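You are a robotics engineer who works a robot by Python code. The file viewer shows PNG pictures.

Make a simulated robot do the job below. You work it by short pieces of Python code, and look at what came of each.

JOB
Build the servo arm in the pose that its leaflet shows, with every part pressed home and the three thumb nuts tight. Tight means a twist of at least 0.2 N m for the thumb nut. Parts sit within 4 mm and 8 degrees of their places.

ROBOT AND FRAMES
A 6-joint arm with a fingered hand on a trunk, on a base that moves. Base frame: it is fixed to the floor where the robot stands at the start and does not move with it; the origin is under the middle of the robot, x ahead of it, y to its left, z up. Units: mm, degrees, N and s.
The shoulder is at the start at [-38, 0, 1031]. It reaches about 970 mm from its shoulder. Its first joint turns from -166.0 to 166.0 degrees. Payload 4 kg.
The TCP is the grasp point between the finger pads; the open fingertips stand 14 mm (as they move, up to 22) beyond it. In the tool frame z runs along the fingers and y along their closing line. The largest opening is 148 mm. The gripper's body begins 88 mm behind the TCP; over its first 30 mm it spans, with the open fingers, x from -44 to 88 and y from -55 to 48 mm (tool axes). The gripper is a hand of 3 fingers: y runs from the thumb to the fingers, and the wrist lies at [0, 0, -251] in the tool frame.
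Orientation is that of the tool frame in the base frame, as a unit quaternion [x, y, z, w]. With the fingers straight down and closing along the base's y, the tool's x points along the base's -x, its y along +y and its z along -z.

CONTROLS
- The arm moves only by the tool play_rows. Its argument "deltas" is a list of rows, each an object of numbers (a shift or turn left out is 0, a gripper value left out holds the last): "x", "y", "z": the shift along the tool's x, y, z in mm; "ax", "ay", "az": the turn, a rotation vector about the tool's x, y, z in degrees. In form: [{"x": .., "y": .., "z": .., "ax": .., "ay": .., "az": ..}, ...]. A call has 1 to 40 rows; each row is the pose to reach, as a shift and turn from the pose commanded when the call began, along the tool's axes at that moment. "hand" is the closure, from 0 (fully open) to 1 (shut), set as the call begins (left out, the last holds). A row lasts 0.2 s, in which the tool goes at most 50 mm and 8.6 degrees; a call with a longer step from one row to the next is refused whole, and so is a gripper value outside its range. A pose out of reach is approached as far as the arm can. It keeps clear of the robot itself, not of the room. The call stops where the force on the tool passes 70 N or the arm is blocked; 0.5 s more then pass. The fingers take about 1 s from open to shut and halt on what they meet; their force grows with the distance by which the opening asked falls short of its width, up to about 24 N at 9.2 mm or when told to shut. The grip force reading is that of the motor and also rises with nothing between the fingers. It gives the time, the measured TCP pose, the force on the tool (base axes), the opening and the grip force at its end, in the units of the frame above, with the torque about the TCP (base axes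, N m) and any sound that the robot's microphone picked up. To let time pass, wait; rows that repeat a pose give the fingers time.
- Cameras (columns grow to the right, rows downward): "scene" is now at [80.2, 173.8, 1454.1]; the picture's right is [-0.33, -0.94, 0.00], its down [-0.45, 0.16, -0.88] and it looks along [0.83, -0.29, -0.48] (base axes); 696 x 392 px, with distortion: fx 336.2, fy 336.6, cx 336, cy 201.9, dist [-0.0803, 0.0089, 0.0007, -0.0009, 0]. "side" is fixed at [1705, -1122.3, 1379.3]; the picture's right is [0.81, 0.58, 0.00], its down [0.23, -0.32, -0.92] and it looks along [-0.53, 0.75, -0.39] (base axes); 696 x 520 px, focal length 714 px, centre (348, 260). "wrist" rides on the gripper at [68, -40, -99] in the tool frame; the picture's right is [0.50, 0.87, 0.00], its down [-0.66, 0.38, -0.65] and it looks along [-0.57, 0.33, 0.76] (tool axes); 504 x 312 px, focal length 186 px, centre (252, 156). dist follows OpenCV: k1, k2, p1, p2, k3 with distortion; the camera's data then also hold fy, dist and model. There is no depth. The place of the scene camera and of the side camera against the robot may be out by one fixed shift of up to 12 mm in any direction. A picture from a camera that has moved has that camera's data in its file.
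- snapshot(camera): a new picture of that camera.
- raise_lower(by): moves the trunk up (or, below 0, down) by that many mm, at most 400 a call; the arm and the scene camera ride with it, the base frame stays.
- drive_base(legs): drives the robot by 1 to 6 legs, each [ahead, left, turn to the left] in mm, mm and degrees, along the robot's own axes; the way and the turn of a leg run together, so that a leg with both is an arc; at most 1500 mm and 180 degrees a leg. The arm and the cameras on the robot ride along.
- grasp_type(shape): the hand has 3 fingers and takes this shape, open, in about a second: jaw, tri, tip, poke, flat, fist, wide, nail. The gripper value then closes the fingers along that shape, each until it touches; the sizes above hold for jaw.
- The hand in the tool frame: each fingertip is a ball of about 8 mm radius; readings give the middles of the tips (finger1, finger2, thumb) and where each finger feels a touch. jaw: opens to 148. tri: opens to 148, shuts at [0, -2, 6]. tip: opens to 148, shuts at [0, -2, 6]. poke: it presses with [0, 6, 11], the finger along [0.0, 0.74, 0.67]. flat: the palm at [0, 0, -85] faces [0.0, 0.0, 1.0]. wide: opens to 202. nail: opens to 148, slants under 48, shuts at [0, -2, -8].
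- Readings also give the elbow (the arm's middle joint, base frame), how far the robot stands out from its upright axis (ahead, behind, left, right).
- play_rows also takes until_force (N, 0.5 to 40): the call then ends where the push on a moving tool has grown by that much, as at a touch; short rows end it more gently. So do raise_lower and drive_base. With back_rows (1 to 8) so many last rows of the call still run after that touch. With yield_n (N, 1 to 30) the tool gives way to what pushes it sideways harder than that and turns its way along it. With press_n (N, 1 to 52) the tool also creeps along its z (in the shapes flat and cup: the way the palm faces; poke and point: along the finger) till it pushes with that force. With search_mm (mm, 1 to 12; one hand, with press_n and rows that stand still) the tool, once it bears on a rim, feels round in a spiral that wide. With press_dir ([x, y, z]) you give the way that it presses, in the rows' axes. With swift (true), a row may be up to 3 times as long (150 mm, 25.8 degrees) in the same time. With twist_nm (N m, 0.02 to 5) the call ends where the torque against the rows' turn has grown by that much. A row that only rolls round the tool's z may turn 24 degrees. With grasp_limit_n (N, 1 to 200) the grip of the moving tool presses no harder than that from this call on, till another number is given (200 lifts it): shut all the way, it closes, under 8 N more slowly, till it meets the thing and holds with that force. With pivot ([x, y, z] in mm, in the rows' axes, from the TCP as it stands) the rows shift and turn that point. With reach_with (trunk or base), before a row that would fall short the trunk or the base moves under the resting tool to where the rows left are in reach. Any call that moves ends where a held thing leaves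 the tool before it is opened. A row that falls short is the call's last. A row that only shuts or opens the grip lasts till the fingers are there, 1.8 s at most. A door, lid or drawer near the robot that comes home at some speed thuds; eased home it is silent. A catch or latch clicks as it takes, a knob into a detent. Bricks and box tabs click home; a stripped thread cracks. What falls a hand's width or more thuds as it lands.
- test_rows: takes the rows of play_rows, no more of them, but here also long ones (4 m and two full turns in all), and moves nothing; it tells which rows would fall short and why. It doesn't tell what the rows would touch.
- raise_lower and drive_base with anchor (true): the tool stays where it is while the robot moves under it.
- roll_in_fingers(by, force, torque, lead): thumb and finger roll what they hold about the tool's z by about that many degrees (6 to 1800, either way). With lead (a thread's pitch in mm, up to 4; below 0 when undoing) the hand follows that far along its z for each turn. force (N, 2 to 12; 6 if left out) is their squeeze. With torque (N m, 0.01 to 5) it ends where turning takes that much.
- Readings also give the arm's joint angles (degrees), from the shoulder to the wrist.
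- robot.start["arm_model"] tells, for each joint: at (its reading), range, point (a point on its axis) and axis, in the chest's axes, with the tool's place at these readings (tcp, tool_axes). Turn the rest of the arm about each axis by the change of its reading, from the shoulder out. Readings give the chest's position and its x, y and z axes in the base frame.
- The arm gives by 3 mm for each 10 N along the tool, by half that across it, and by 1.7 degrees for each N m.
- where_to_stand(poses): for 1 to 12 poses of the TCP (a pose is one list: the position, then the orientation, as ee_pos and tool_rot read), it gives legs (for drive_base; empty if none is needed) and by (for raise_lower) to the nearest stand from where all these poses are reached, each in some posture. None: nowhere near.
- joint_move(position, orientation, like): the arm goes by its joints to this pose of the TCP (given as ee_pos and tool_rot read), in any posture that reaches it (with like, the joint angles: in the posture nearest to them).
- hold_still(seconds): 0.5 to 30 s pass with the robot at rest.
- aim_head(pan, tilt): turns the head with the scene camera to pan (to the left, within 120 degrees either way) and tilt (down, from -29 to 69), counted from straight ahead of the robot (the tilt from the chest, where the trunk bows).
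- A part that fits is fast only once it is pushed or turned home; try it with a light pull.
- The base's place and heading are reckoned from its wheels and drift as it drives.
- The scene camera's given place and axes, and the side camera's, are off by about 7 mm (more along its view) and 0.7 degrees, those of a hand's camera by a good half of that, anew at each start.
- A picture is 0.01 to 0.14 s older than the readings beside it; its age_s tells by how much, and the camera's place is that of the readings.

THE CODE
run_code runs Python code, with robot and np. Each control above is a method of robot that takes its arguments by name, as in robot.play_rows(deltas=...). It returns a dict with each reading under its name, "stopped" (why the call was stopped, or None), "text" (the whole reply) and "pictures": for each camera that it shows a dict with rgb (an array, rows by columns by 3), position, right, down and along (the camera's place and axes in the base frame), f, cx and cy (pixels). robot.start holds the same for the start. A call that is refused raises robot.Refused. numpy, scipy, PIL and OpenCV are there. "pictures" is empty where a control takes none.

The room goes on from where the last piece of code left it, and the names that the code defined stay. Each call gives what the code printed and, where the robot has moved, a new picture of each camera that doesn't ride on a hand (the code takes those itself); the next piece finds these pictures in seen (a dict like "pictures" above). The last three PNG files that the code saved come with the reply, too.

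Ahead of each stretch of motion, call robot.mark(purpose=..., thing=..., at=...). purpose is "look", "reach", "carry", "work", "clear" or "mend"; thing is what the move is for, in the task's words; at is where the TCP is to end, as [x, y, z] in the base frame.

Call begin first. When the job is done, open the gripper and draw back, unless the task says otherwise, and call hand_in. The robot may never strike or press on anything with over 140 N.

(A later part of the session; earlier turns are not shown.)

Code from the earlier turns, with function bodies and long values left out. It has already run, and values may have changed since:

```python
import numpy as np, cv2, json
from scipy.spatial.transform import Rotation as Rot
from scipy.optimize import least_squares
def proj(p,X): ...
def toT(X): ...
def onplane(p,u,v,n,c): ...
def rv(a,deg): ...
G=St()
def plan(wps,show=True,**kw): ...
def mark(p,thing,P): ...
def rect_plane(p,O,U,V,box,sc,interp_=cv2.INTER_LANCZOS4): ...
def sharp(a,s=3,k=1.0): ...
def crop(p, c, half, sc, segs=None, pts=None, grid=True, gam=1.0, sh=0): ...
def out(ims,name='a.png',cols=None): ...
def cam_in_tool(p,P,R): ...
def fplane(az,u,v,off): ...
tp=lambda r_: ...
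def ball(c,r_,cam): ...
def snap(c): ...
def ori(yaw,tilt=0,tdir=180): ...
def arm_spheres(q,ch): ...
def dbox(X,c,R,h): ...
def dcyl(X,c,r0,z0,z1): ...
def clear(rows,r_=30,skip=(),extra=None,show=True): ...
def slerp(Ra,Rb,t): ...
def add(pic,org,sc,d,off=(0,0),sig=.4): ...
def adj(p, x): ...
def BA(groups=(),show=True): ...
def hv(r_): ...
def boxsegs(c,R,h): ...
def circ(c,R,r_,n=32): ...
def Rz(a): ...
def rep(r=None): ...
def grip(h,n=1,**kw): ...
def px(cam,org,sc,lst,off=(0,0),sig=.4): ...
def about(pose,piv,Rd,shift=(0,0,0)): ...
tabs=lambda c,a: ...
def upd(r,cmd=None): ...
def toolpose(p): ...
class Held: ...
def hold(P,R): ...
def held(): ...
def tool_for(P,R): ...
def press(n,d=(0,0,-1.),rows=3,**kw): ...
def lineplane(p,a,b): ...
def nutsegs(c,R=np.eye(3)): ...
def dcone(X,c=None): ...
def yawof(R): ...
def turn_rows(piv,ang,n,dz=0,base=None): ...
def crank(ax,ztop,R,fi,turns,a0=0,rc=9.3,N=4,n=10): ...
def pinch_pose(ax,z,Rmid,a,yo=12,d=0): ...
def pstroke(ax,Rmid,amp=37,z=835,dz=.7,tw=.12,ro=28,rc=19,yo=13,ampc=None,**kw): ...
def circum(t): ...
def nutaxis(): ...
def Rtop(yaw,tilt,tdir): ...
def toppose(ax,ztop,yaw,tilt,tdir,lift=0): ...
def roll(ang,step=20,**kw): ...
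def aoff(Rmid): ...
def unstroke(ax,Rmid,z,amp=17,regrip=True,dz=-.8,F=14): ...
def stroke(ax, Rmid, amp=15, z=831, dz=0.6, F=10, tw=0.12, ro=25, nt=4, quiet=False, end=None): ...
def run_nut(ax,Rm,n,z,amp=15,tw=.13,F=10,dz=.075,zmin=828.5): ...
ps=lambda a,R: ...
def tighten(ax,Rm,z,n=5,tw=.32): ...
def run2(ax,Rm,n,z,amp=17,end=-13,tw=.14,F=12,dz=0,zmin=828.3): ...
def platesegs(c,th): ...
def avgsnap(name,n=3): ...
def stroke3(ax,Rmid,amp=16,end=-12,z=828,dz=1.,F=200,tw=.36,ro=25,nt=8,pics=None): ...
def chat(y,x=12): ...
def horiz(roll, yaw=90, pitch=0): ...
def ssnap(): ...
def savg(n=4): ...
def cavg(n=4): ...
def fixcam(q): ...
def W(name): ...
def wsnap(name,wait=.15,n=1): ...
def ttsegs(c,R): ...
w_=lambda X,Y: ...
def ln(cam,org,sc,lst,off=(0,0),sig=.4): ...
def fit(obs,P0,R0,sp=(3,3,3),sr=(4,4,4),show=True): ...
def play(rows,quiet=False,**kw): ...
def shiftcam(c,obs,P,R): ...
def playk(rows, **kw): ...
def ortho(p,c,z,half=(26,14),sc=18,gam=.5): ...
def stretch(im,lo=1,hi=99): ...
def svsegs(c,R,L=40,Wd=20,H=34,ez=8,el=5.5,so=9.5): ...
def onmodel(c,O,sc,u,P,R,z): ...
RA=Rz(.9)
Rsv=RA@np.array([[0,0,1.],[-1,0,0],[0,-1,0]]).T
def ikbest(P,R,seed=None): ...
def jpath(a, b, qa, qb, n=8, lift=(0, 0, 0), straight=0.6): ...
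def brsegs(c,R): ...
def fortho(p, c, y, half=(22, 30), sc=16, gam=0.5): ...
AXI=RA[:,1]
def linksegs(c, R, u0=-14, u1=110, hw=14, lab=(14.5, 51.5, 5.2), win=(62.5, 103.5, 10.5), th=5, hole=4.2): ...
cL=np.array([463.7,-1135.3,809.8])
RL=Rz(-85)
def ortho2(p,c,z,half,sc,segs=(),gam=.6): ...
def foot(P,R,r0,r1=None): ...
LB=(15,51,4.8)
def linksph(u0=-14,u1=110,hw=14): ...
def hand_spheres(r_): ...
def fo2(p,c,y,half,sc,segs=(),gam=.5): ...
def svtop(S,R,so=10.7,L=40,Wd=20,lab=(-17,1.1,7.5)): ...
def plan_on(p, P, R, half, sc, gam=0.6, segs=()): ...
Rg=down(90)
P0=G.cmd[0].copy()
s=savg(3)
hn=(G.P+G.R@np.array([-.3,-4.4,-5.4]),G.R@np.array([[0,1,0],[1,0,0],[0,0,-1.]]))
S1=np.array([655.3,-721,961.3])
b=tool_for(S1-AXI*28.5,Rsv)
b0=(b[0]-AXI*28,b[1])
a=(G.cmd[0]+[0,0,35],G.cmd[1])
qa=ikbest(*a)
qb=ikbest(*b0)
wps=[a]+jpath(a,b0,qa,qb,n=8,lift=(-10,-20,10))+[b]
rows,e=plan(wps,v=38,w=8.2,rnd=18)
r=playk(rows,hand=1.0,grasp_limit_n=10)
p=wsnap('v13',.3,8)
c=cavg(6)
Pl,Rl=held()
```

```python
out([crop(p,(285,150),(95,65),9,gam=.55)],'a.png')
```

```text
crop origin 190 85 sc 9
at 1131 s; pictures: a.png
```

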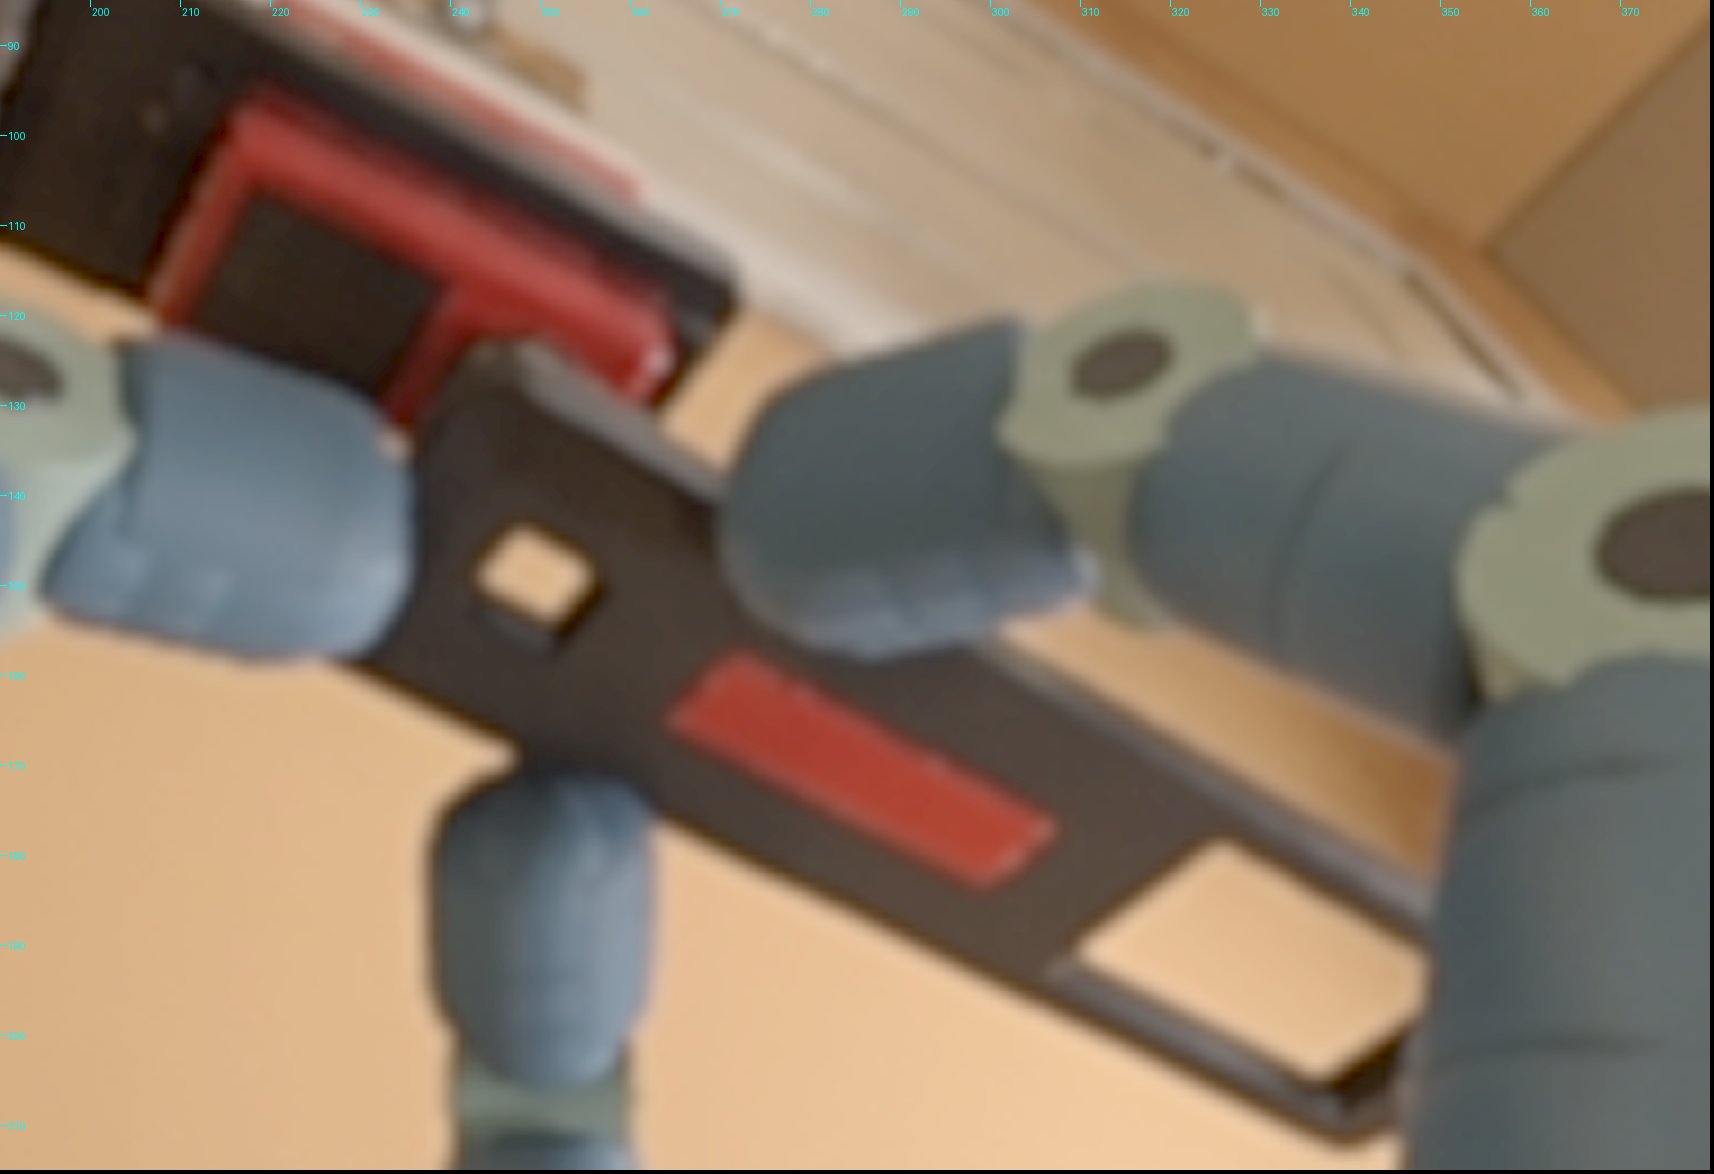

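```python
from scipy.ndimage import map_coordinates,gaussian_filter
def edgepts(p,P,R,edges,win=2.5,step=3.0):
    # edges: (m0,m1,tag); finds the strongest colour step across each projected edge
    img=(p['rgb'].astype(float)/255)**2.2;res=[]
    for k,(m0,m1,tag) in enumerate(edges):
        m0=np.array(m0,float);m1=np.array(m1,float);a,b=proj(p,[P+R@m0,P+R@m1]);L=np.linalg.norm(b-a);n=np.array([-(b-a)[1],(b-a)[0]])/L
        for t in np.linspace(0,1,max(2,int(L/step)+1)):
            u=proj(p,P+R@(m0+(m1-m0)*t))[0];s=np.arange(-win-.5,win+.501,.1);xy=u+s[:,None]*n
            if xy.min()<1 or xy[:,0].max()>img.shape[1]-2 or xy[:,1].max()>img.shape[0]-2: continue
            pr=np.mean([np.stack([map_coordinates(SPL(p)[c],[xy[:,1]+w*(b-a)[1]/L,xy[:,0]+w*(b-a)[0]/L],order=3,prefilter=False) for c in range(3)],1) for w in (-.8,0,.8)],0)
            g=np.linalg.norm(pr[10:]-pr[:-10],axis=1);ss=s[5:-5];j=g.argmax()
            if 0<j<len(g)-1: res.append((k,u+ss[j]*n,g[j]))
    return res
from scipy.ndimage import spline_filter
def SPL(p):
    if p.get('_spl') is None or p.get('_id')!=id(p['rgb']):
        img=(p['rgb'].astype(float)/255)**GAM;p['_spl']=[spline_filter(img[...,c]) for c in range(3)];p['_id']=id(p['rgb'])
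    return p['_spl']
GAM=2.2
def edgerep(p,P,R,edges,**kw):
    # offset of each found edge from the model, in mm within the face plane
    E=edgepts(p,P,R,edges,**kw);o=[]
    for k,(m0,m1,tag) in enumerate(edges):
        m0=np.array(m0,float);m1=np.array(m1,float);d=(m1-m0)/np.linalg.norm(m1-m0);ax=1 if abs(d[0])>.7 else 0
        v=[(R.T@(onplane(p,u[0],u[1],R[:,2],R[:,2]@P+m0[2])-P))[ax] for kk,u,g in E if kk==k]
        if v:o.append('%s %.2f(%.2f,%d)'%(tag,np.median(v),np.std(v),len(v)))
    print(' | '.join(o))
def efit(p,P,R,edges,sp=(3,3,3),sr=(4,4,4),it=3,win=2.5,show=True,sig=.35):
    P0,R0=P,R
    for i in range(it):
        E=edgepts(p,P,R,edges,win=win if i==0 else 1.5)
        obs=[(p,(np.array(edges[k][0],float),np.array(edges[k][1],float)),u[0],u[1],sig) for k,u,g in E]
        def pr(x): return P0+x[:3],cv2.Rodrigues(np.radians(x[3:]))[0]@R0
        M0=np.array([o[1][0] for o in obs]);M1=np.array([o[1][1] for o in obs]);U=np.array([[o[2],o[3]] for o in obs])
        def res(x):
            P,R=pr(x);a=proj(p,P+M0@R.T);b=proj(p,P+M1@R.T);d=(b-a)/np.linalg.norm(b-a,axis=1)[:,None]
            return np.concatenate([(d[:,0]*(U[:,1]-a[:,1])-d[:,1]*(U[:,0]-a[:,0]))/sig,x[:3]/sp,x[3:]/sr])
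        f=least_squares(res,np.zeros(6),loss='soft_l1',f_scale=1);P,R=pr(f.x)
    if show:print('efit P',P.round(2),'d',f.x.round(2),'+-',np.sqrt(np.diag(np.linalg.inv(f.jac.T@f.jac))).round(2),'rms',(f.fun[:-6].std()*sig).round(2),len(U))
    return P,R
def LE(hw=14,l0=15,l1=51,lw=4.8,w0=62.5,ww=10.5,w1=103.5,lz=.3):
    return [((17,lw,lz),(l1-2,lw,lz),'lab+'),((17,-lw,lz),(l1-2,-lw,lz),'lab-'),((l0,-3,lz),(l0,3,lz),'lab0'),((l1,-3,lz),(l1,3,lz),'lab1'),
      ((w0,-3,0),(w0,8,0),'w0'),((w0+3,ww,0),(w0+20,ww,0),'w+'),((w0+4,-ww,-5),(w1-4,-ww,-5),'w-b'),((w1,-8,-5),(w1,-4,-5),'w1b'),
      ((-6,-hw,0),(6,-hw,0),'far0'),((34,-hw,0),(100,-hw,0),'far1'),((42,hw,-5),(80,hw,-5),'nearb')]
R00=np.array([[0,1,0],[1,0,0],[0,0,-1.]])
for nm in ('v6','v7'):
    q=W(nm);edgerep(q,q['P']+q['R']@np.array([-.5,-4.6,-5.4]),q['R']@R00,LE())
for nm in ('v2','v3'):
    q=W(nm);edgerep(q,cL,RL,LE())
```

```text
lab+ 4.28(0.16,14) | lab- -3.96(0.11,13) | lab0 16.13(0.10,3) | lab1 50.61(0.08,3) | w0 64.96(0.14,5) | w+ 11.00(0.11,6) | w-b -9.28(0.73,10) | w1b 106.03(0.12,2) | far0 -15.14(0.09,6) | far1 -14.61(0.17,22) | nearb 15.67(0.74,14)
lab+ 4.16(0.17,14) | lab- -3.97(0.13,13) | lab0 16.13(0.12,3) | lab1 50.61(0.08,3) | w0 64.96(0.14,5) | w+ 11.00(0.11,6) | w-b -9.28(0.10,9) | w1b 105.95(0.20,2) | far0 -15.14(0.09,6) | far1 -14.65(0.15,22) | nearb 15.67(0.12,14)
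lab+ 5.06(0.15,13) | lab- -2.68(0.11,12) | lab0 14.92(0.12,3) | w0 62.50(0.52,5) | w+ 11.39(0.19,6) | w-b -12.90(1.88,6) | w1b 100.73(0.00,1) | far0 -14.84(1.30,6) | far1 -13.52(1.18,21) | nearb 15.84(1.28,7)
lab+ 4.12(0.13,14) | lab- -3.66(0.09,13) | lab0 15.47(0.13,3) | lab1 49.01(0.11,3) | w0 62.71(0.61,5) | w+ 10.64(0.16,6) | w-b -9.09(1.33,5) | w1b 100.93(0.22,2) | far0 -14.79(0.14,6) | far1 -14.11(0.28,19) | nearb 15.67(0.23,13)
at 1131 s; pictures: none, as the robot has not moved
```

```python
for nm,c0 in (('v0',cL),('v1',np.array([462.5,-1134.7,809.8]))):
    q=W(nm);edgerep(q,c0,RL,LE(hw=15))
ER=LE(hw=15,l0=15.6,l1=49.8,lw=4.12,w0=63,w1=103,lz=.65)
def inhand(q,P,R): 
    h=q['R'].T@(P-q['P']);e=np.degrees(Rot.from_matrix(q['R'].T@R@R00.T).as_rotvec());print('   in hand',h.round(2),'rot about tool xyz',e.round(2));return h
for nm,h0,yw in (('v6',(-.1,-4.7,-5.4),0),('v7',(-.1,-4.7,-5.4),0),('v12',(-.1,-3.7,-5.4),0),('v13',(1,-3.6,-4),4)):
    q=W(nm);P_,R_=efit(q,q['P']+q['R']@np.array(h0),q['R']@Rz(yw)@R00,ER);inhand(q,P_,R_)
Pl,Rl=P_,R_
LB=(15.6,49.8,4.12)
def rlsegs(P,R): return linksegs(P,R,u0=-14,u1=110,hw=15,lab=LB,win=(63,103,10.5),hole=4.4)
out([crop(p,(285,150),(95,65),9,gam=.8,segs=rlsegs(Pl,Rl))],'a.png')
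```

```text
lab+ 4.00(0.13,10) | lab- -3.75(0.10,10) | lab0 15.68(0.06,2) | lab1 49.33(0.01,2) | w0 64.05(0.14,4) | w+ 10.28(0.15,5) | w-b -9.35(0.14,9) | w1b 103.20(0.00,1) | far0 -15.23(0.12,4) | far1 -14.94(0.92,18) | nearb 15.52(0.10,11)
lab+ 4.25(0.90,11) | lab- -3.74(0.96,7) | lab0 15.98(0.10,3) | lab1 53.25(0.08,2) | w0 63.73(0.25,4) | w+ 11.18(0.52,5) | w-b -8.79(1.05,8) | far0 -15.00(1.13,5) | far1 -14.32(0.67,20) | nearb 14.40(1.28,8)
efit P [ 653.08 -752.01  958.9 ] d [-0.64 -1.41 -0.41  0.5  -0.77  1.16] +- [0.69 0.93 0.49 0.49 0.42 0.53] rms 0.3 100
   in hand [ 0.56 -5.13 -6.8 ] rot about tool xyz [-0.47  1.17 -0.78]
efit P [ 654.93 -737.97  958.64] d [-0.57 -1.36 -0.38  0.53 -0.8   1.14] +- [0.7  0.94 0.49 0.51 0.43 0.53] rms 0.3 100
   in hand [ 0.49 -5.1  -6.74] rot about tool xyz [-0.5   1.15 -0.82]
efit P [  651.87 -1024.52   833.  ] d [ 0.16  0.5   0.01 -0.94  1.05 -0.49] +- [0.64 0.5  0.83 0.33 0.55 0.3 ] rms 0.26 96
   in hand [-0.26 -3.2  -5.41] rot about tool xyz [0.95 1.04 0.5 ]
efit P [ 655.06 -748.81  962.02] d [-0.26 -0.72 -0.19  0.19 -0.06  0.4 ] +- [0.57 0.78 0.46 0.29 0.27 0.57] rms 0.26 95
   in hand [ 1.27 -3.79 -4.72] rot about tool xyz [-0.18  0.41  3.94]
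crop origin 190 85 sc 9
at 1131 s; pictures: a.png
```

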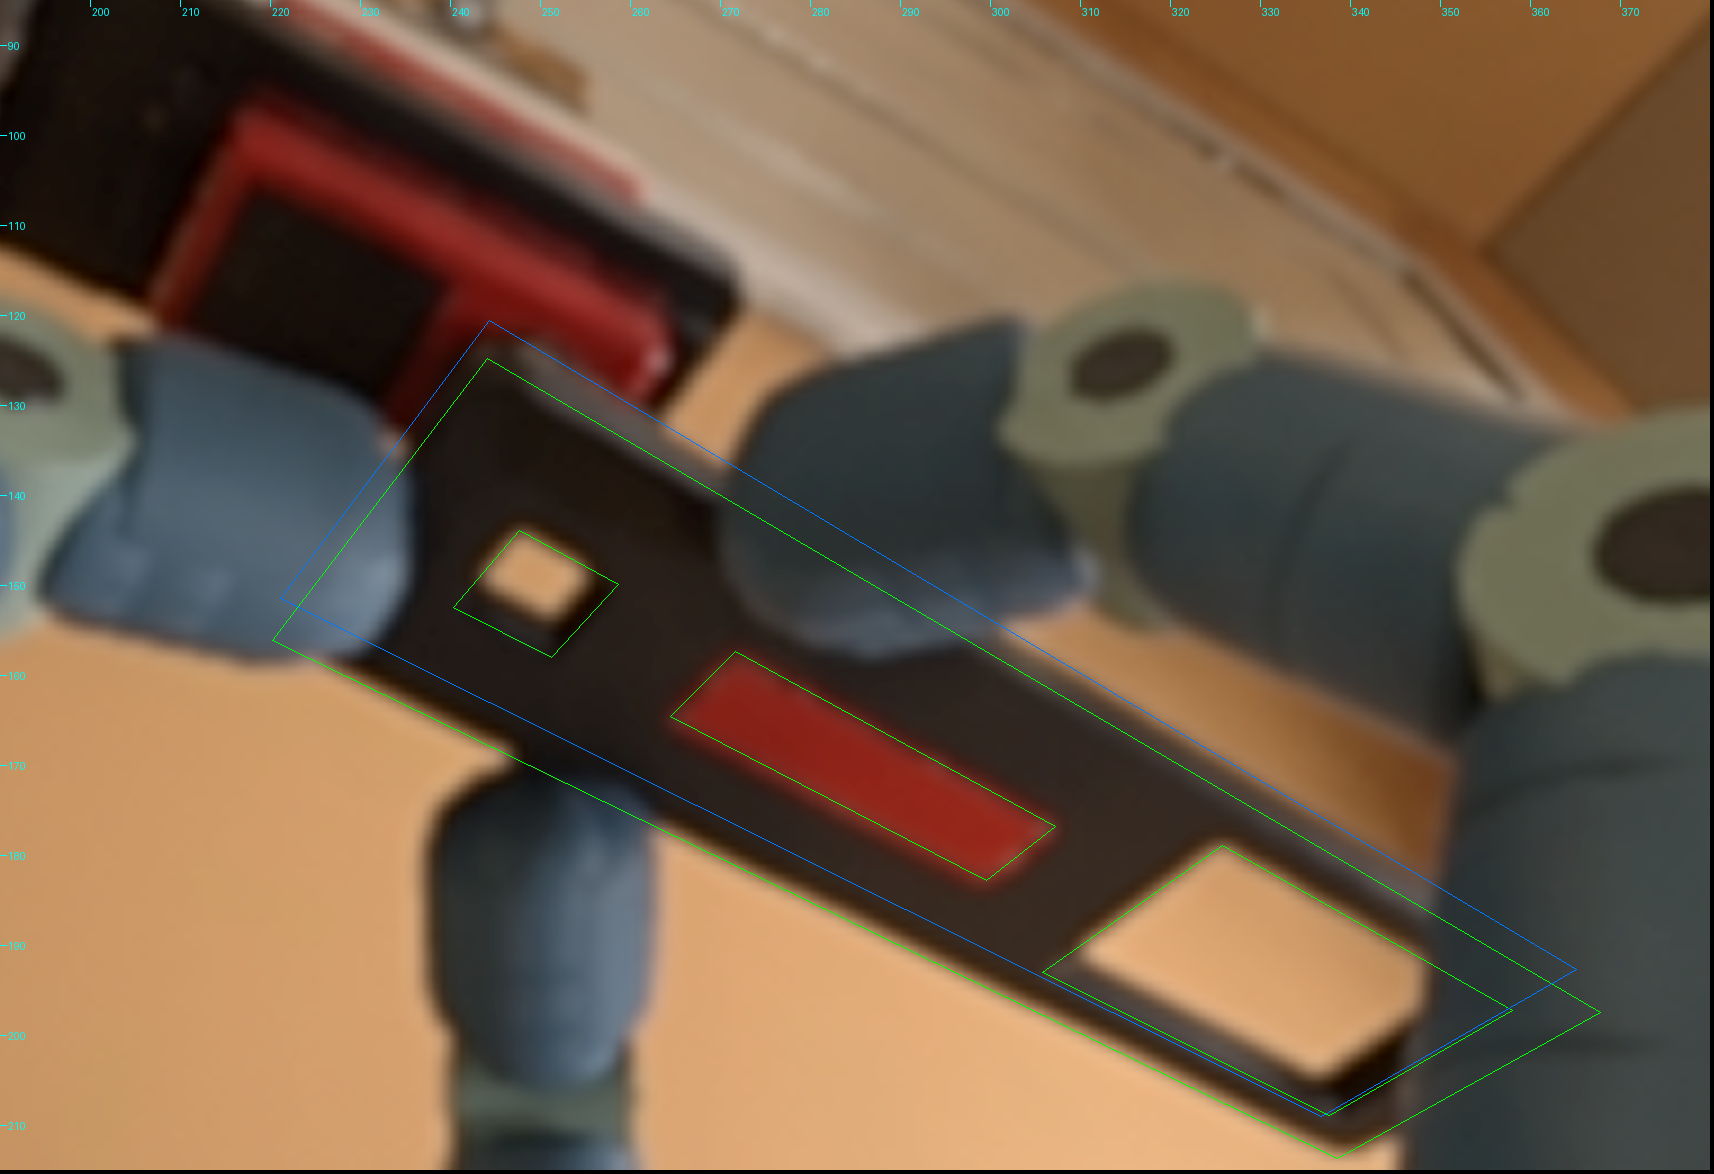

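```python
G.hP=np.array([.6,-3.35,-3.6]);G.hR=Rz(4.3)@R00
hole=G.cmd[0]+G.cmd[1]@G.hP
P0,R0=about(G.cmd,hole,rv(G.cmd[1][:,2],-4.3),(1.3,0,-1.0))
mid=(.5*(P0+G.cmd[0])+AXI*1.0,slerp(G.cmd[1],R0,.6))
rows=[mid]+[(P0+AXI*k,R0) for k in (2.5,4.5,6.5,8.5,10,11.5)]
r=playk(rows,hand=1.0,grasp_limit_n=6,until_force=1.5);print(r['fingertips'])
p=wsnap('v14',.2,10);c=cavg(6)
Pl,Rl=efit(p,*held(),ER);inhand(p,Pl,Rl)
out([plan_on(p,Pl,Rl,(9,9),34,1),plan_on(p,Pl,Rl,(9,9),34,.45),fo2(p,(655,955),-721,(20,25),12,svtop(S1,Rsv))],'a.png')
out([crop(p,(252,140),(40,35),14,gam=.55),crop(c,(322,100),(25,35),14,gam=.7)],'b.png')
```

```text
t=1132.6 P=[ 655.7 -732.7  963.3] err=[-0.4 -0.1 -0.6] [-0.2  0.1  0. ] F=[-0.4 -0.3 -0.4] Tq=[-0.02 -0.02  0.  ] open=31.8 gf=5.4 q=[   1.   80.   46.   88.   92. -135.] | touch: [[14.8, 11.4, -3.1], [-15.6, 11.4, -2.4], [-4.5, -17.6, -3.4]]
[[20.7, 10.1, -8.6], [-21.4, 9.7, -9.4], [0.4, -22.7, -9.8]]
efit P [ 654.72 -737.23  959.98] d [-0.67 -0.93  0.05 -0.1  -0.02  0.44] +- [0.54 0.79 0.5  0.32 0.27 0.57] rms 0.25 94
   in hand [ 1.28 -3.26 -4.52] rot about tool xyz [0.09 0.45 4.28]
crop origin 212 105 sc 14
crop origin 297 65 sc 14
at 1133 s; pictures: scene, side, a.png, b.png
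```

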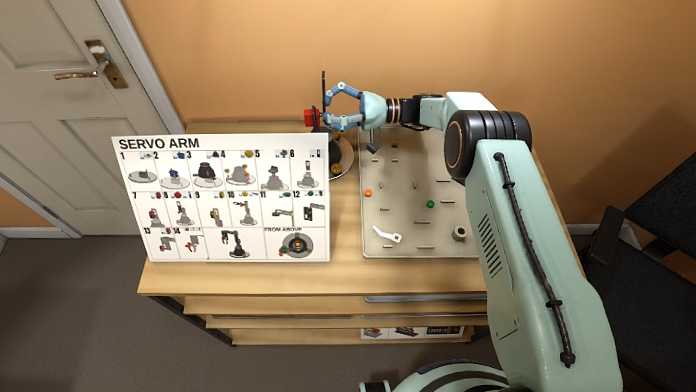

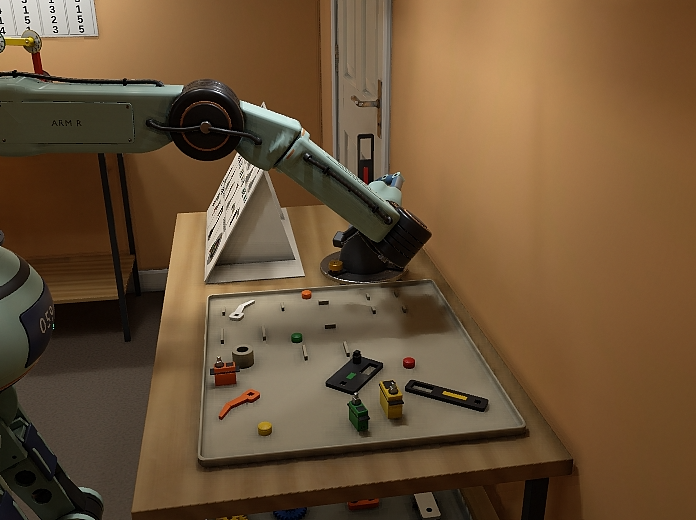

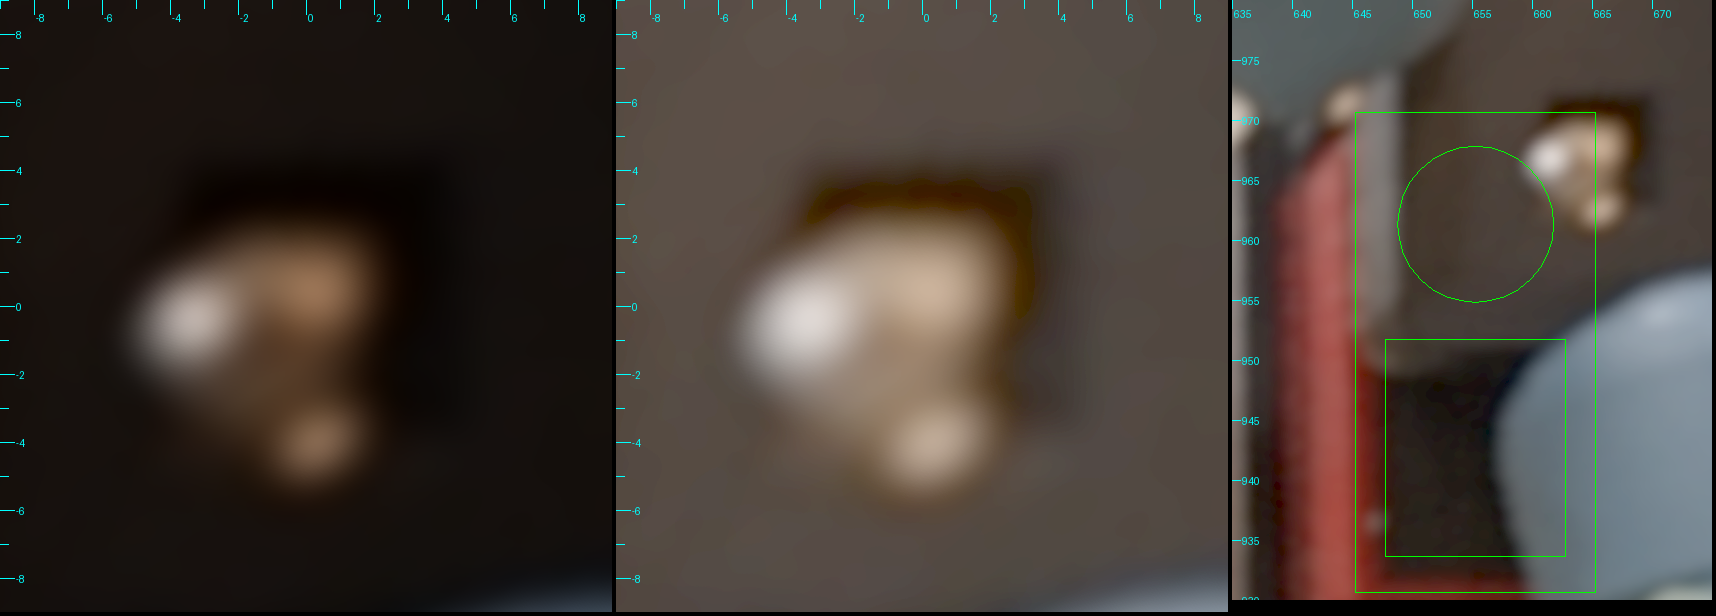

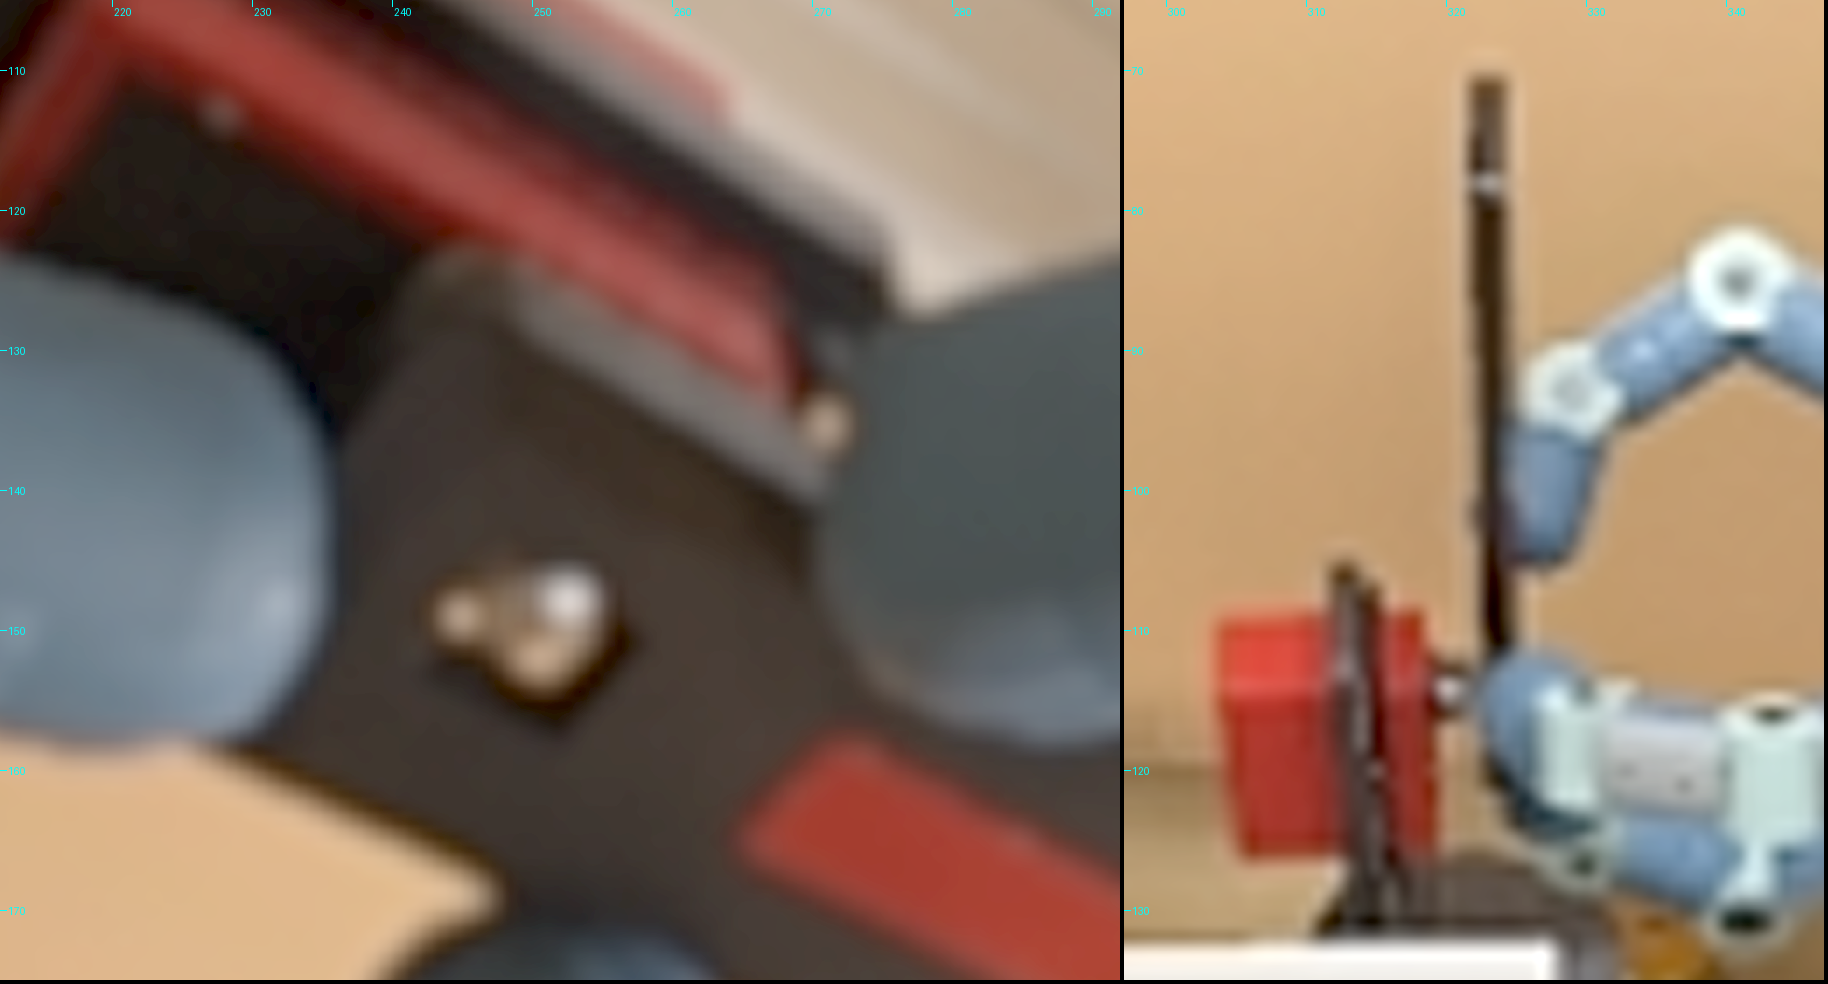

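```python
mark('work','red link',G.cmd[0]+AXI*8)
P0=G.cmd[0].copy();R0=G.cmd[1]
rows=[(P0+AXI*k,R0) for k in np.arange(1,8.1,.8)]
r=playk(rows,until_force=1.4);print(r['fingertips'],G.P-P0)
p=wsnap('v15',.2,10);c=cavg(6)
Pl,Rl=efit(p,*held(),ER);inhand(p,Pl,Rl)
out([plan_on(p,Pl,Rl,(9,9),34,1),plan_on(p,Pl,Rl,(9,9),34,.45),fo2(p,(655,955),-721,(20,25),12,svtop(S1,Rsv))],'a.png')
out([crop(p,(252,140),(40,35),14,gam=.55),crop(c,(322,100),(25,35),14,gam=.7)],'b.png')
```

```text
t=1134.1 P=[ 656.1 -730.8  963.8] err=[0. 0. 0.] [0. 0. 0.] F=[ 1.  -1.8  0.3] Tq=[ 0.03 -0.    0.02] open=31.5 gf=6.3 q=[   1.   80.   46.   88.   92. -135.] | touch: [[15.3, 10.5, -2.9], [-15.2, 11.6, -2.3], [-0.4, -17.1, -4.6]] | stopped in row 5: the force on the tool changed by as much as was asked; the commanded pose now lies on the row's line, as far along as the tool got
[[19.4, 10.0, -9.5], [-21.3, 9.4, -9.0], [0.0, -23.5, -9.7]] [-0.07  1.83 -0.14]
efit P [ 655.19 -735.21  960.21] d [-0.57 -0.82 -0.22  0.6   1.08  1.1 ] +- [0.53 0.77 0.49 0.31 0.26 0.56] rms 0.25 94
   in hand [ 1.2  -3.53 -4.41] rot about tool xyz [-0.65  1.09  5.37]
crop origin 212 105 sc 14
crop origin 297 65 sc 14
at 1134 s; pictures: scene, side, a.png, b.png
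```

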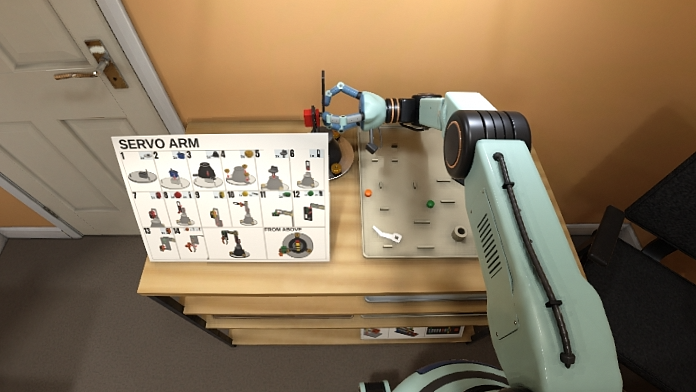

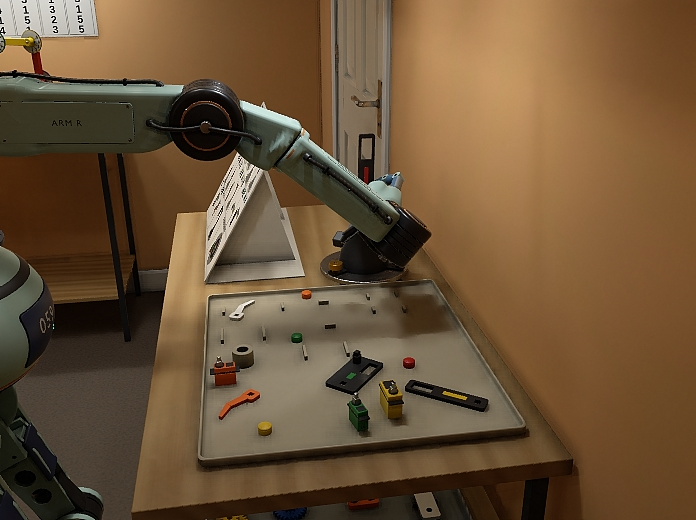

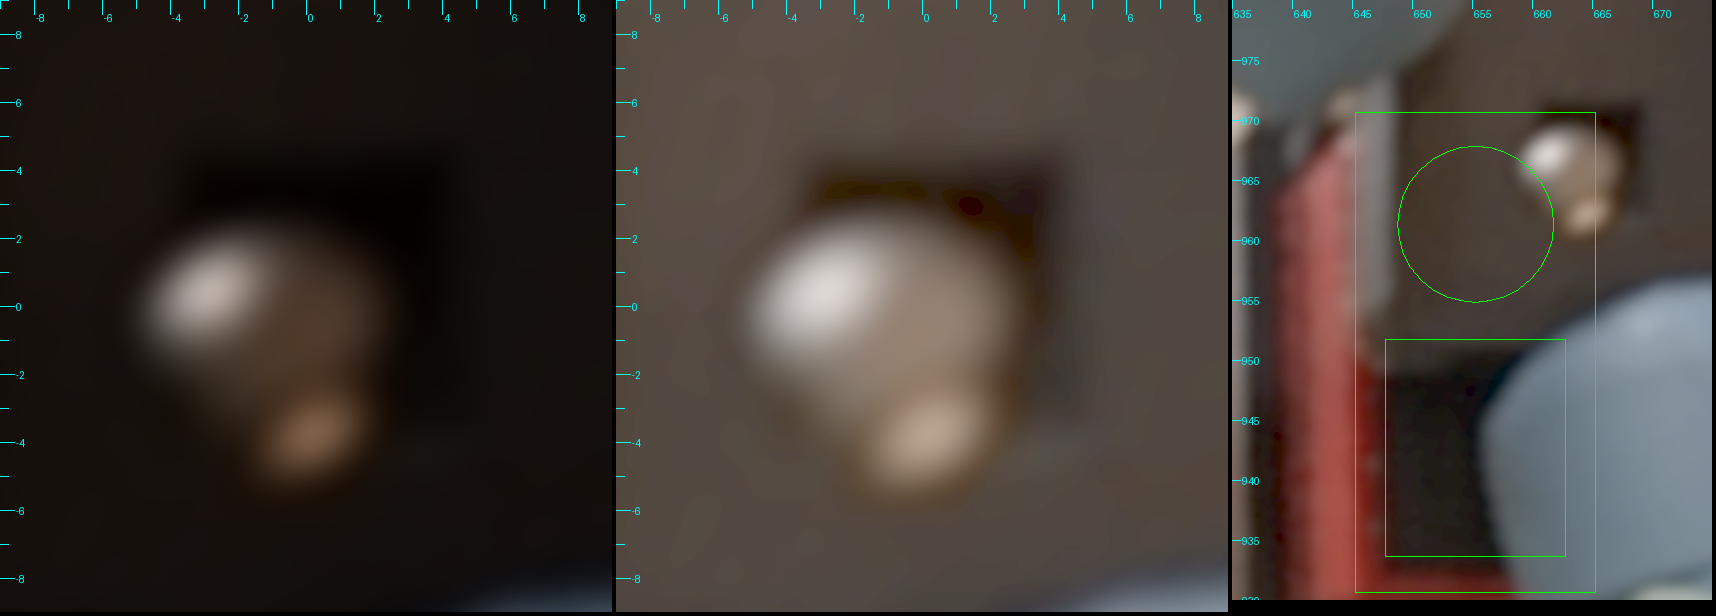

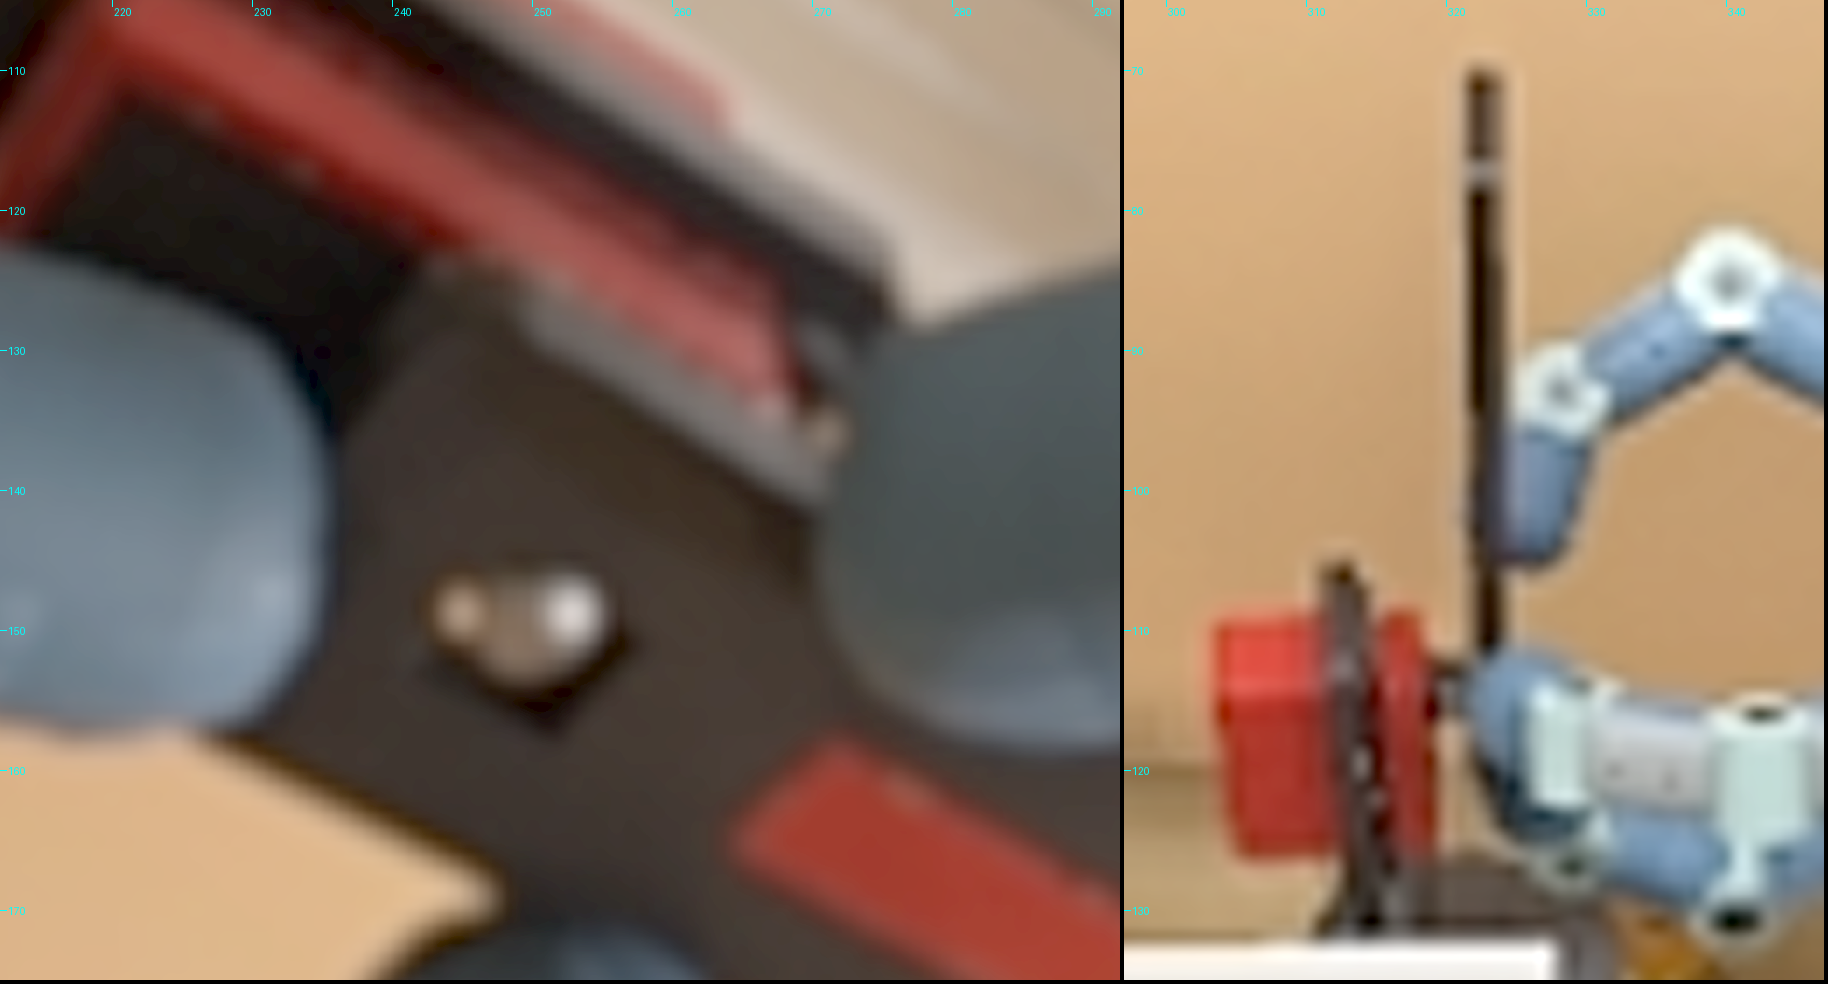

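```python
def still(s=.8):
    cmd=G.cmd;r=robot.hold_still(seconds=s);upd(r);G.cmd=cmd;F=toT(np.array(r['mean force'],float)) if False else Rz(-45.3)@np.array(r['mean force'],float);print('mean F (T)',F.round(2),'P',G.P.round(1),r.get('touch'),r['opening']);return F
F=still(1.0)
p=wsnap('v16',.1,10);Pl,Rl=efit(p,*held(),ER);inhand(p,Pl,Rl)
print(np.degrees(Rot.from_matrix(Rl@Rsv.T).as_rotvec()))
p0=W('u0')
out([plan_on(p0,np.array([653.3,-729.5,960.8]),Rsv,(10,10),30,.7),plan_on(p0,np.array([653.3,-724,960.8]),Rsv,(10,10),30,.7),plan_on(p,Pl,Rl,(10,10),30,.6)],'a.png')
```

```text
mean F (T) [-0.19 -1.02 -0.4 ] P [ 656.1 -730.6  963.7] [[15.2, 11.1, -3.3], [-14.7, 11.1, -1.6], [-3.1, -17.1, -2.9]] 31.6
efit P [ 655.09 -735.45  960.35] d [-0.67 -1.2   0.02 -0.58  1.28  0.92] +- [0.54 0.78 0.49 0.31 0.27 0.55] rms 0.23 93
   in hand [ 1.29 -3.29 -4.79] rot about tool xyz [0.53 0.94 5.58]
[-0.8   1.35  0.95]
at 1135 s; pictures: scene, side, a.png
```

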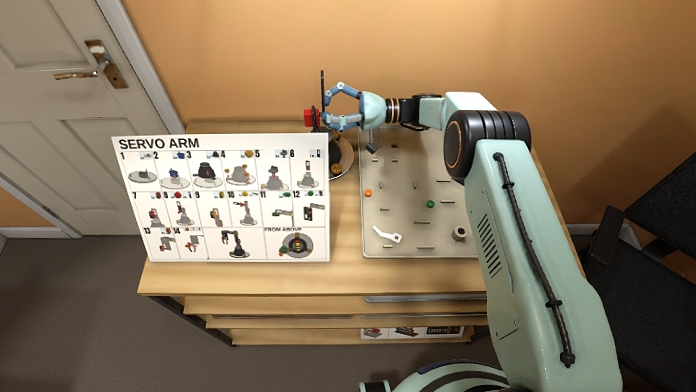

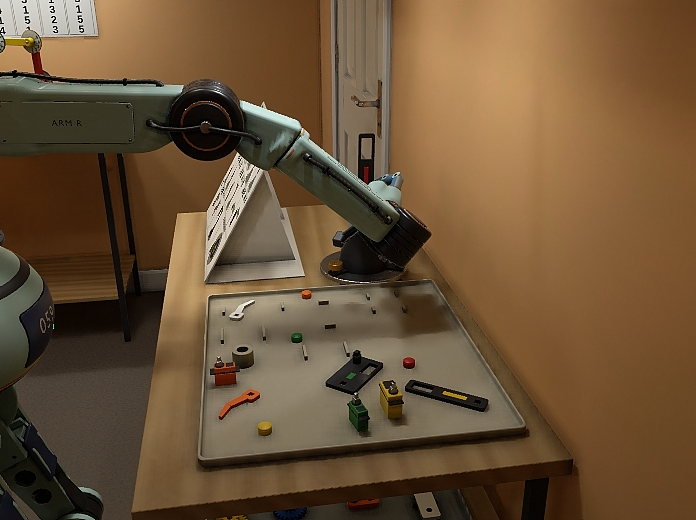

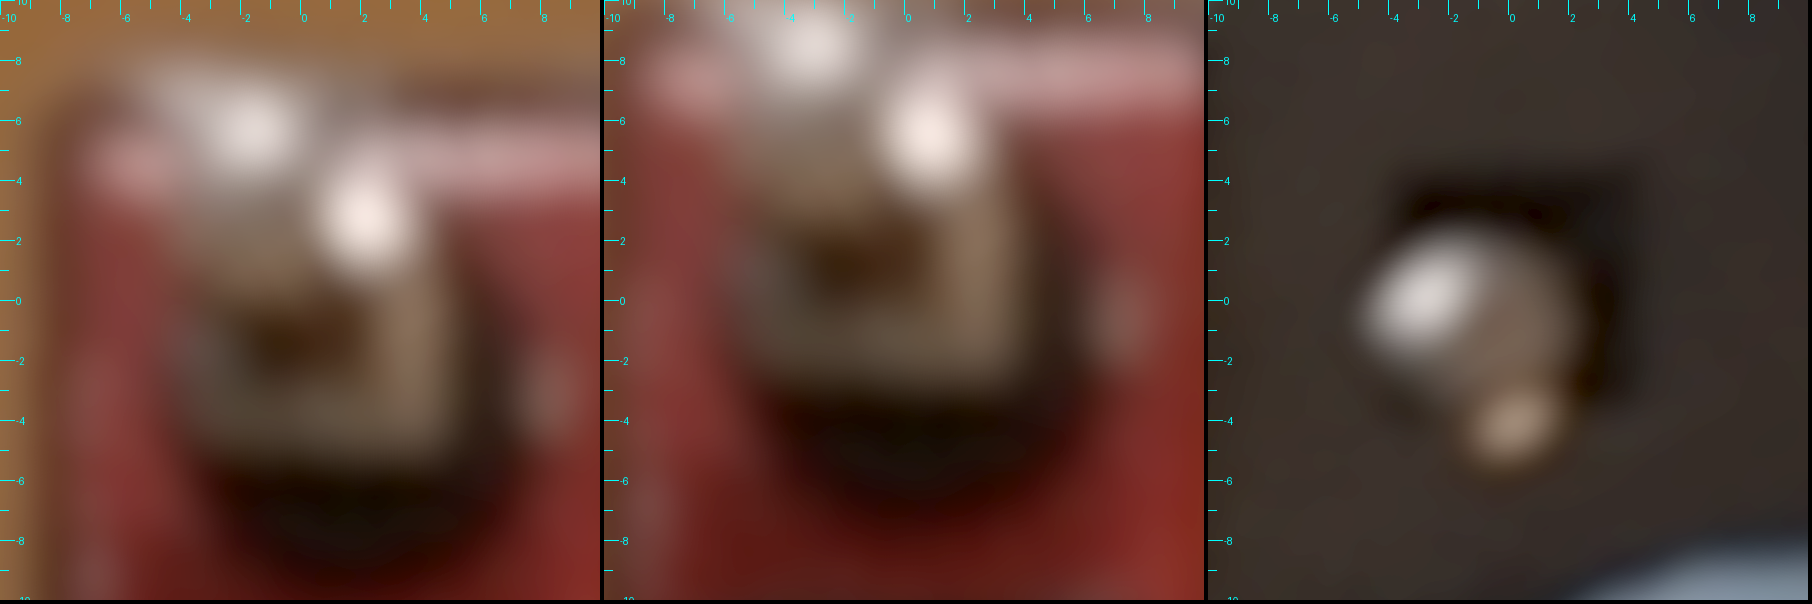

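```python
Pl,Rl=efit(p,*held(),ER,show=False)
G.hP=np.array([.6,-3.1,-3.9]);G.hR=Rz(5.5)@R00
P0=G.cmd[0].copy();hole=P0+G.cmd[1]@G.hP
P1,R1=about(G.cmd,hole,rv(G.cmd[1][:,2],-1.3))
EX=RA[:,0];EZ=np.array([0,0,1.])
def spiral(P,R,r0,r1,turns,adv,n=8,ph=0):
    N=int(turns*n);o=[]
    for i in range(1,N+1):
        t=i/N;a=ph+2*np.pi*i/n;rr=r0+(r1-r0)*t;o.append((P+rr*(np.cos(a)*EX+np.sin(a)*EZ)+AXI*adv*t,R))
    return o
rows=spiral(P1+AXI*.2,R1,.4,1.1,2,.7)+[(P1+AXI*1.0,R1)]*3
r=playk(rows);print(r['fingertips'],Rz(-45.3)@np.array(r.get('mean force',[0,0,0.])))
p=wsnap('v17',.1,10);c=cavg(6)
Pl,Rl=efit(p,*held(),ER);inhand(p,Pl,Rl);print(np.degrees(Rot.from_matrix(Rl@Rsv.T).as_rotvec()))
out([plan_on(p,Pl,Rl,(10,10),30,.6),crop(c,(322,105),(22,25),14,gam=.7)],'a.png')
```

```text
t=1138.9 P=[ 655.8 -731.8  965.3] err=[-0.2 -2.   1.5] [-0.  -0.2 -0. ] F=[ 1.2 -1.9 -1.9] Tq=[0.01 0.01 0.02] open=31.7 gf=6.7 q=[   1.   80.   46.   88.   92. -136.] | mean force: [1.47, -1.45, -0.94] | touch: [[15.5, 11.5, -3.4], [-15.8, 10.3, -2.2], [-3.0, -17.5, -3.3]]
[[19.9, 9.9, -9.1], [-20.4, 8.8, -9.4], [0.0, -23.5, -9.7]] [ 0.   -2.06 -0.94]
efit P [ 655.2  -736.34  961.68] d [-0.34 -0.66 -0.49 -0.08  0.23  0.67] +- [0.52 0.77 0.5  0.31 0.27 0.56] rms 0.25 93
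   in hand [ 0.99 -3.55 -4.55] rot about tool xyz [0.04 0.67 5.73]
[-0.31  0.01  0.65]
crop origin 300 80 sc 14
at 1139 s; pictures: scene, side, a.png
```

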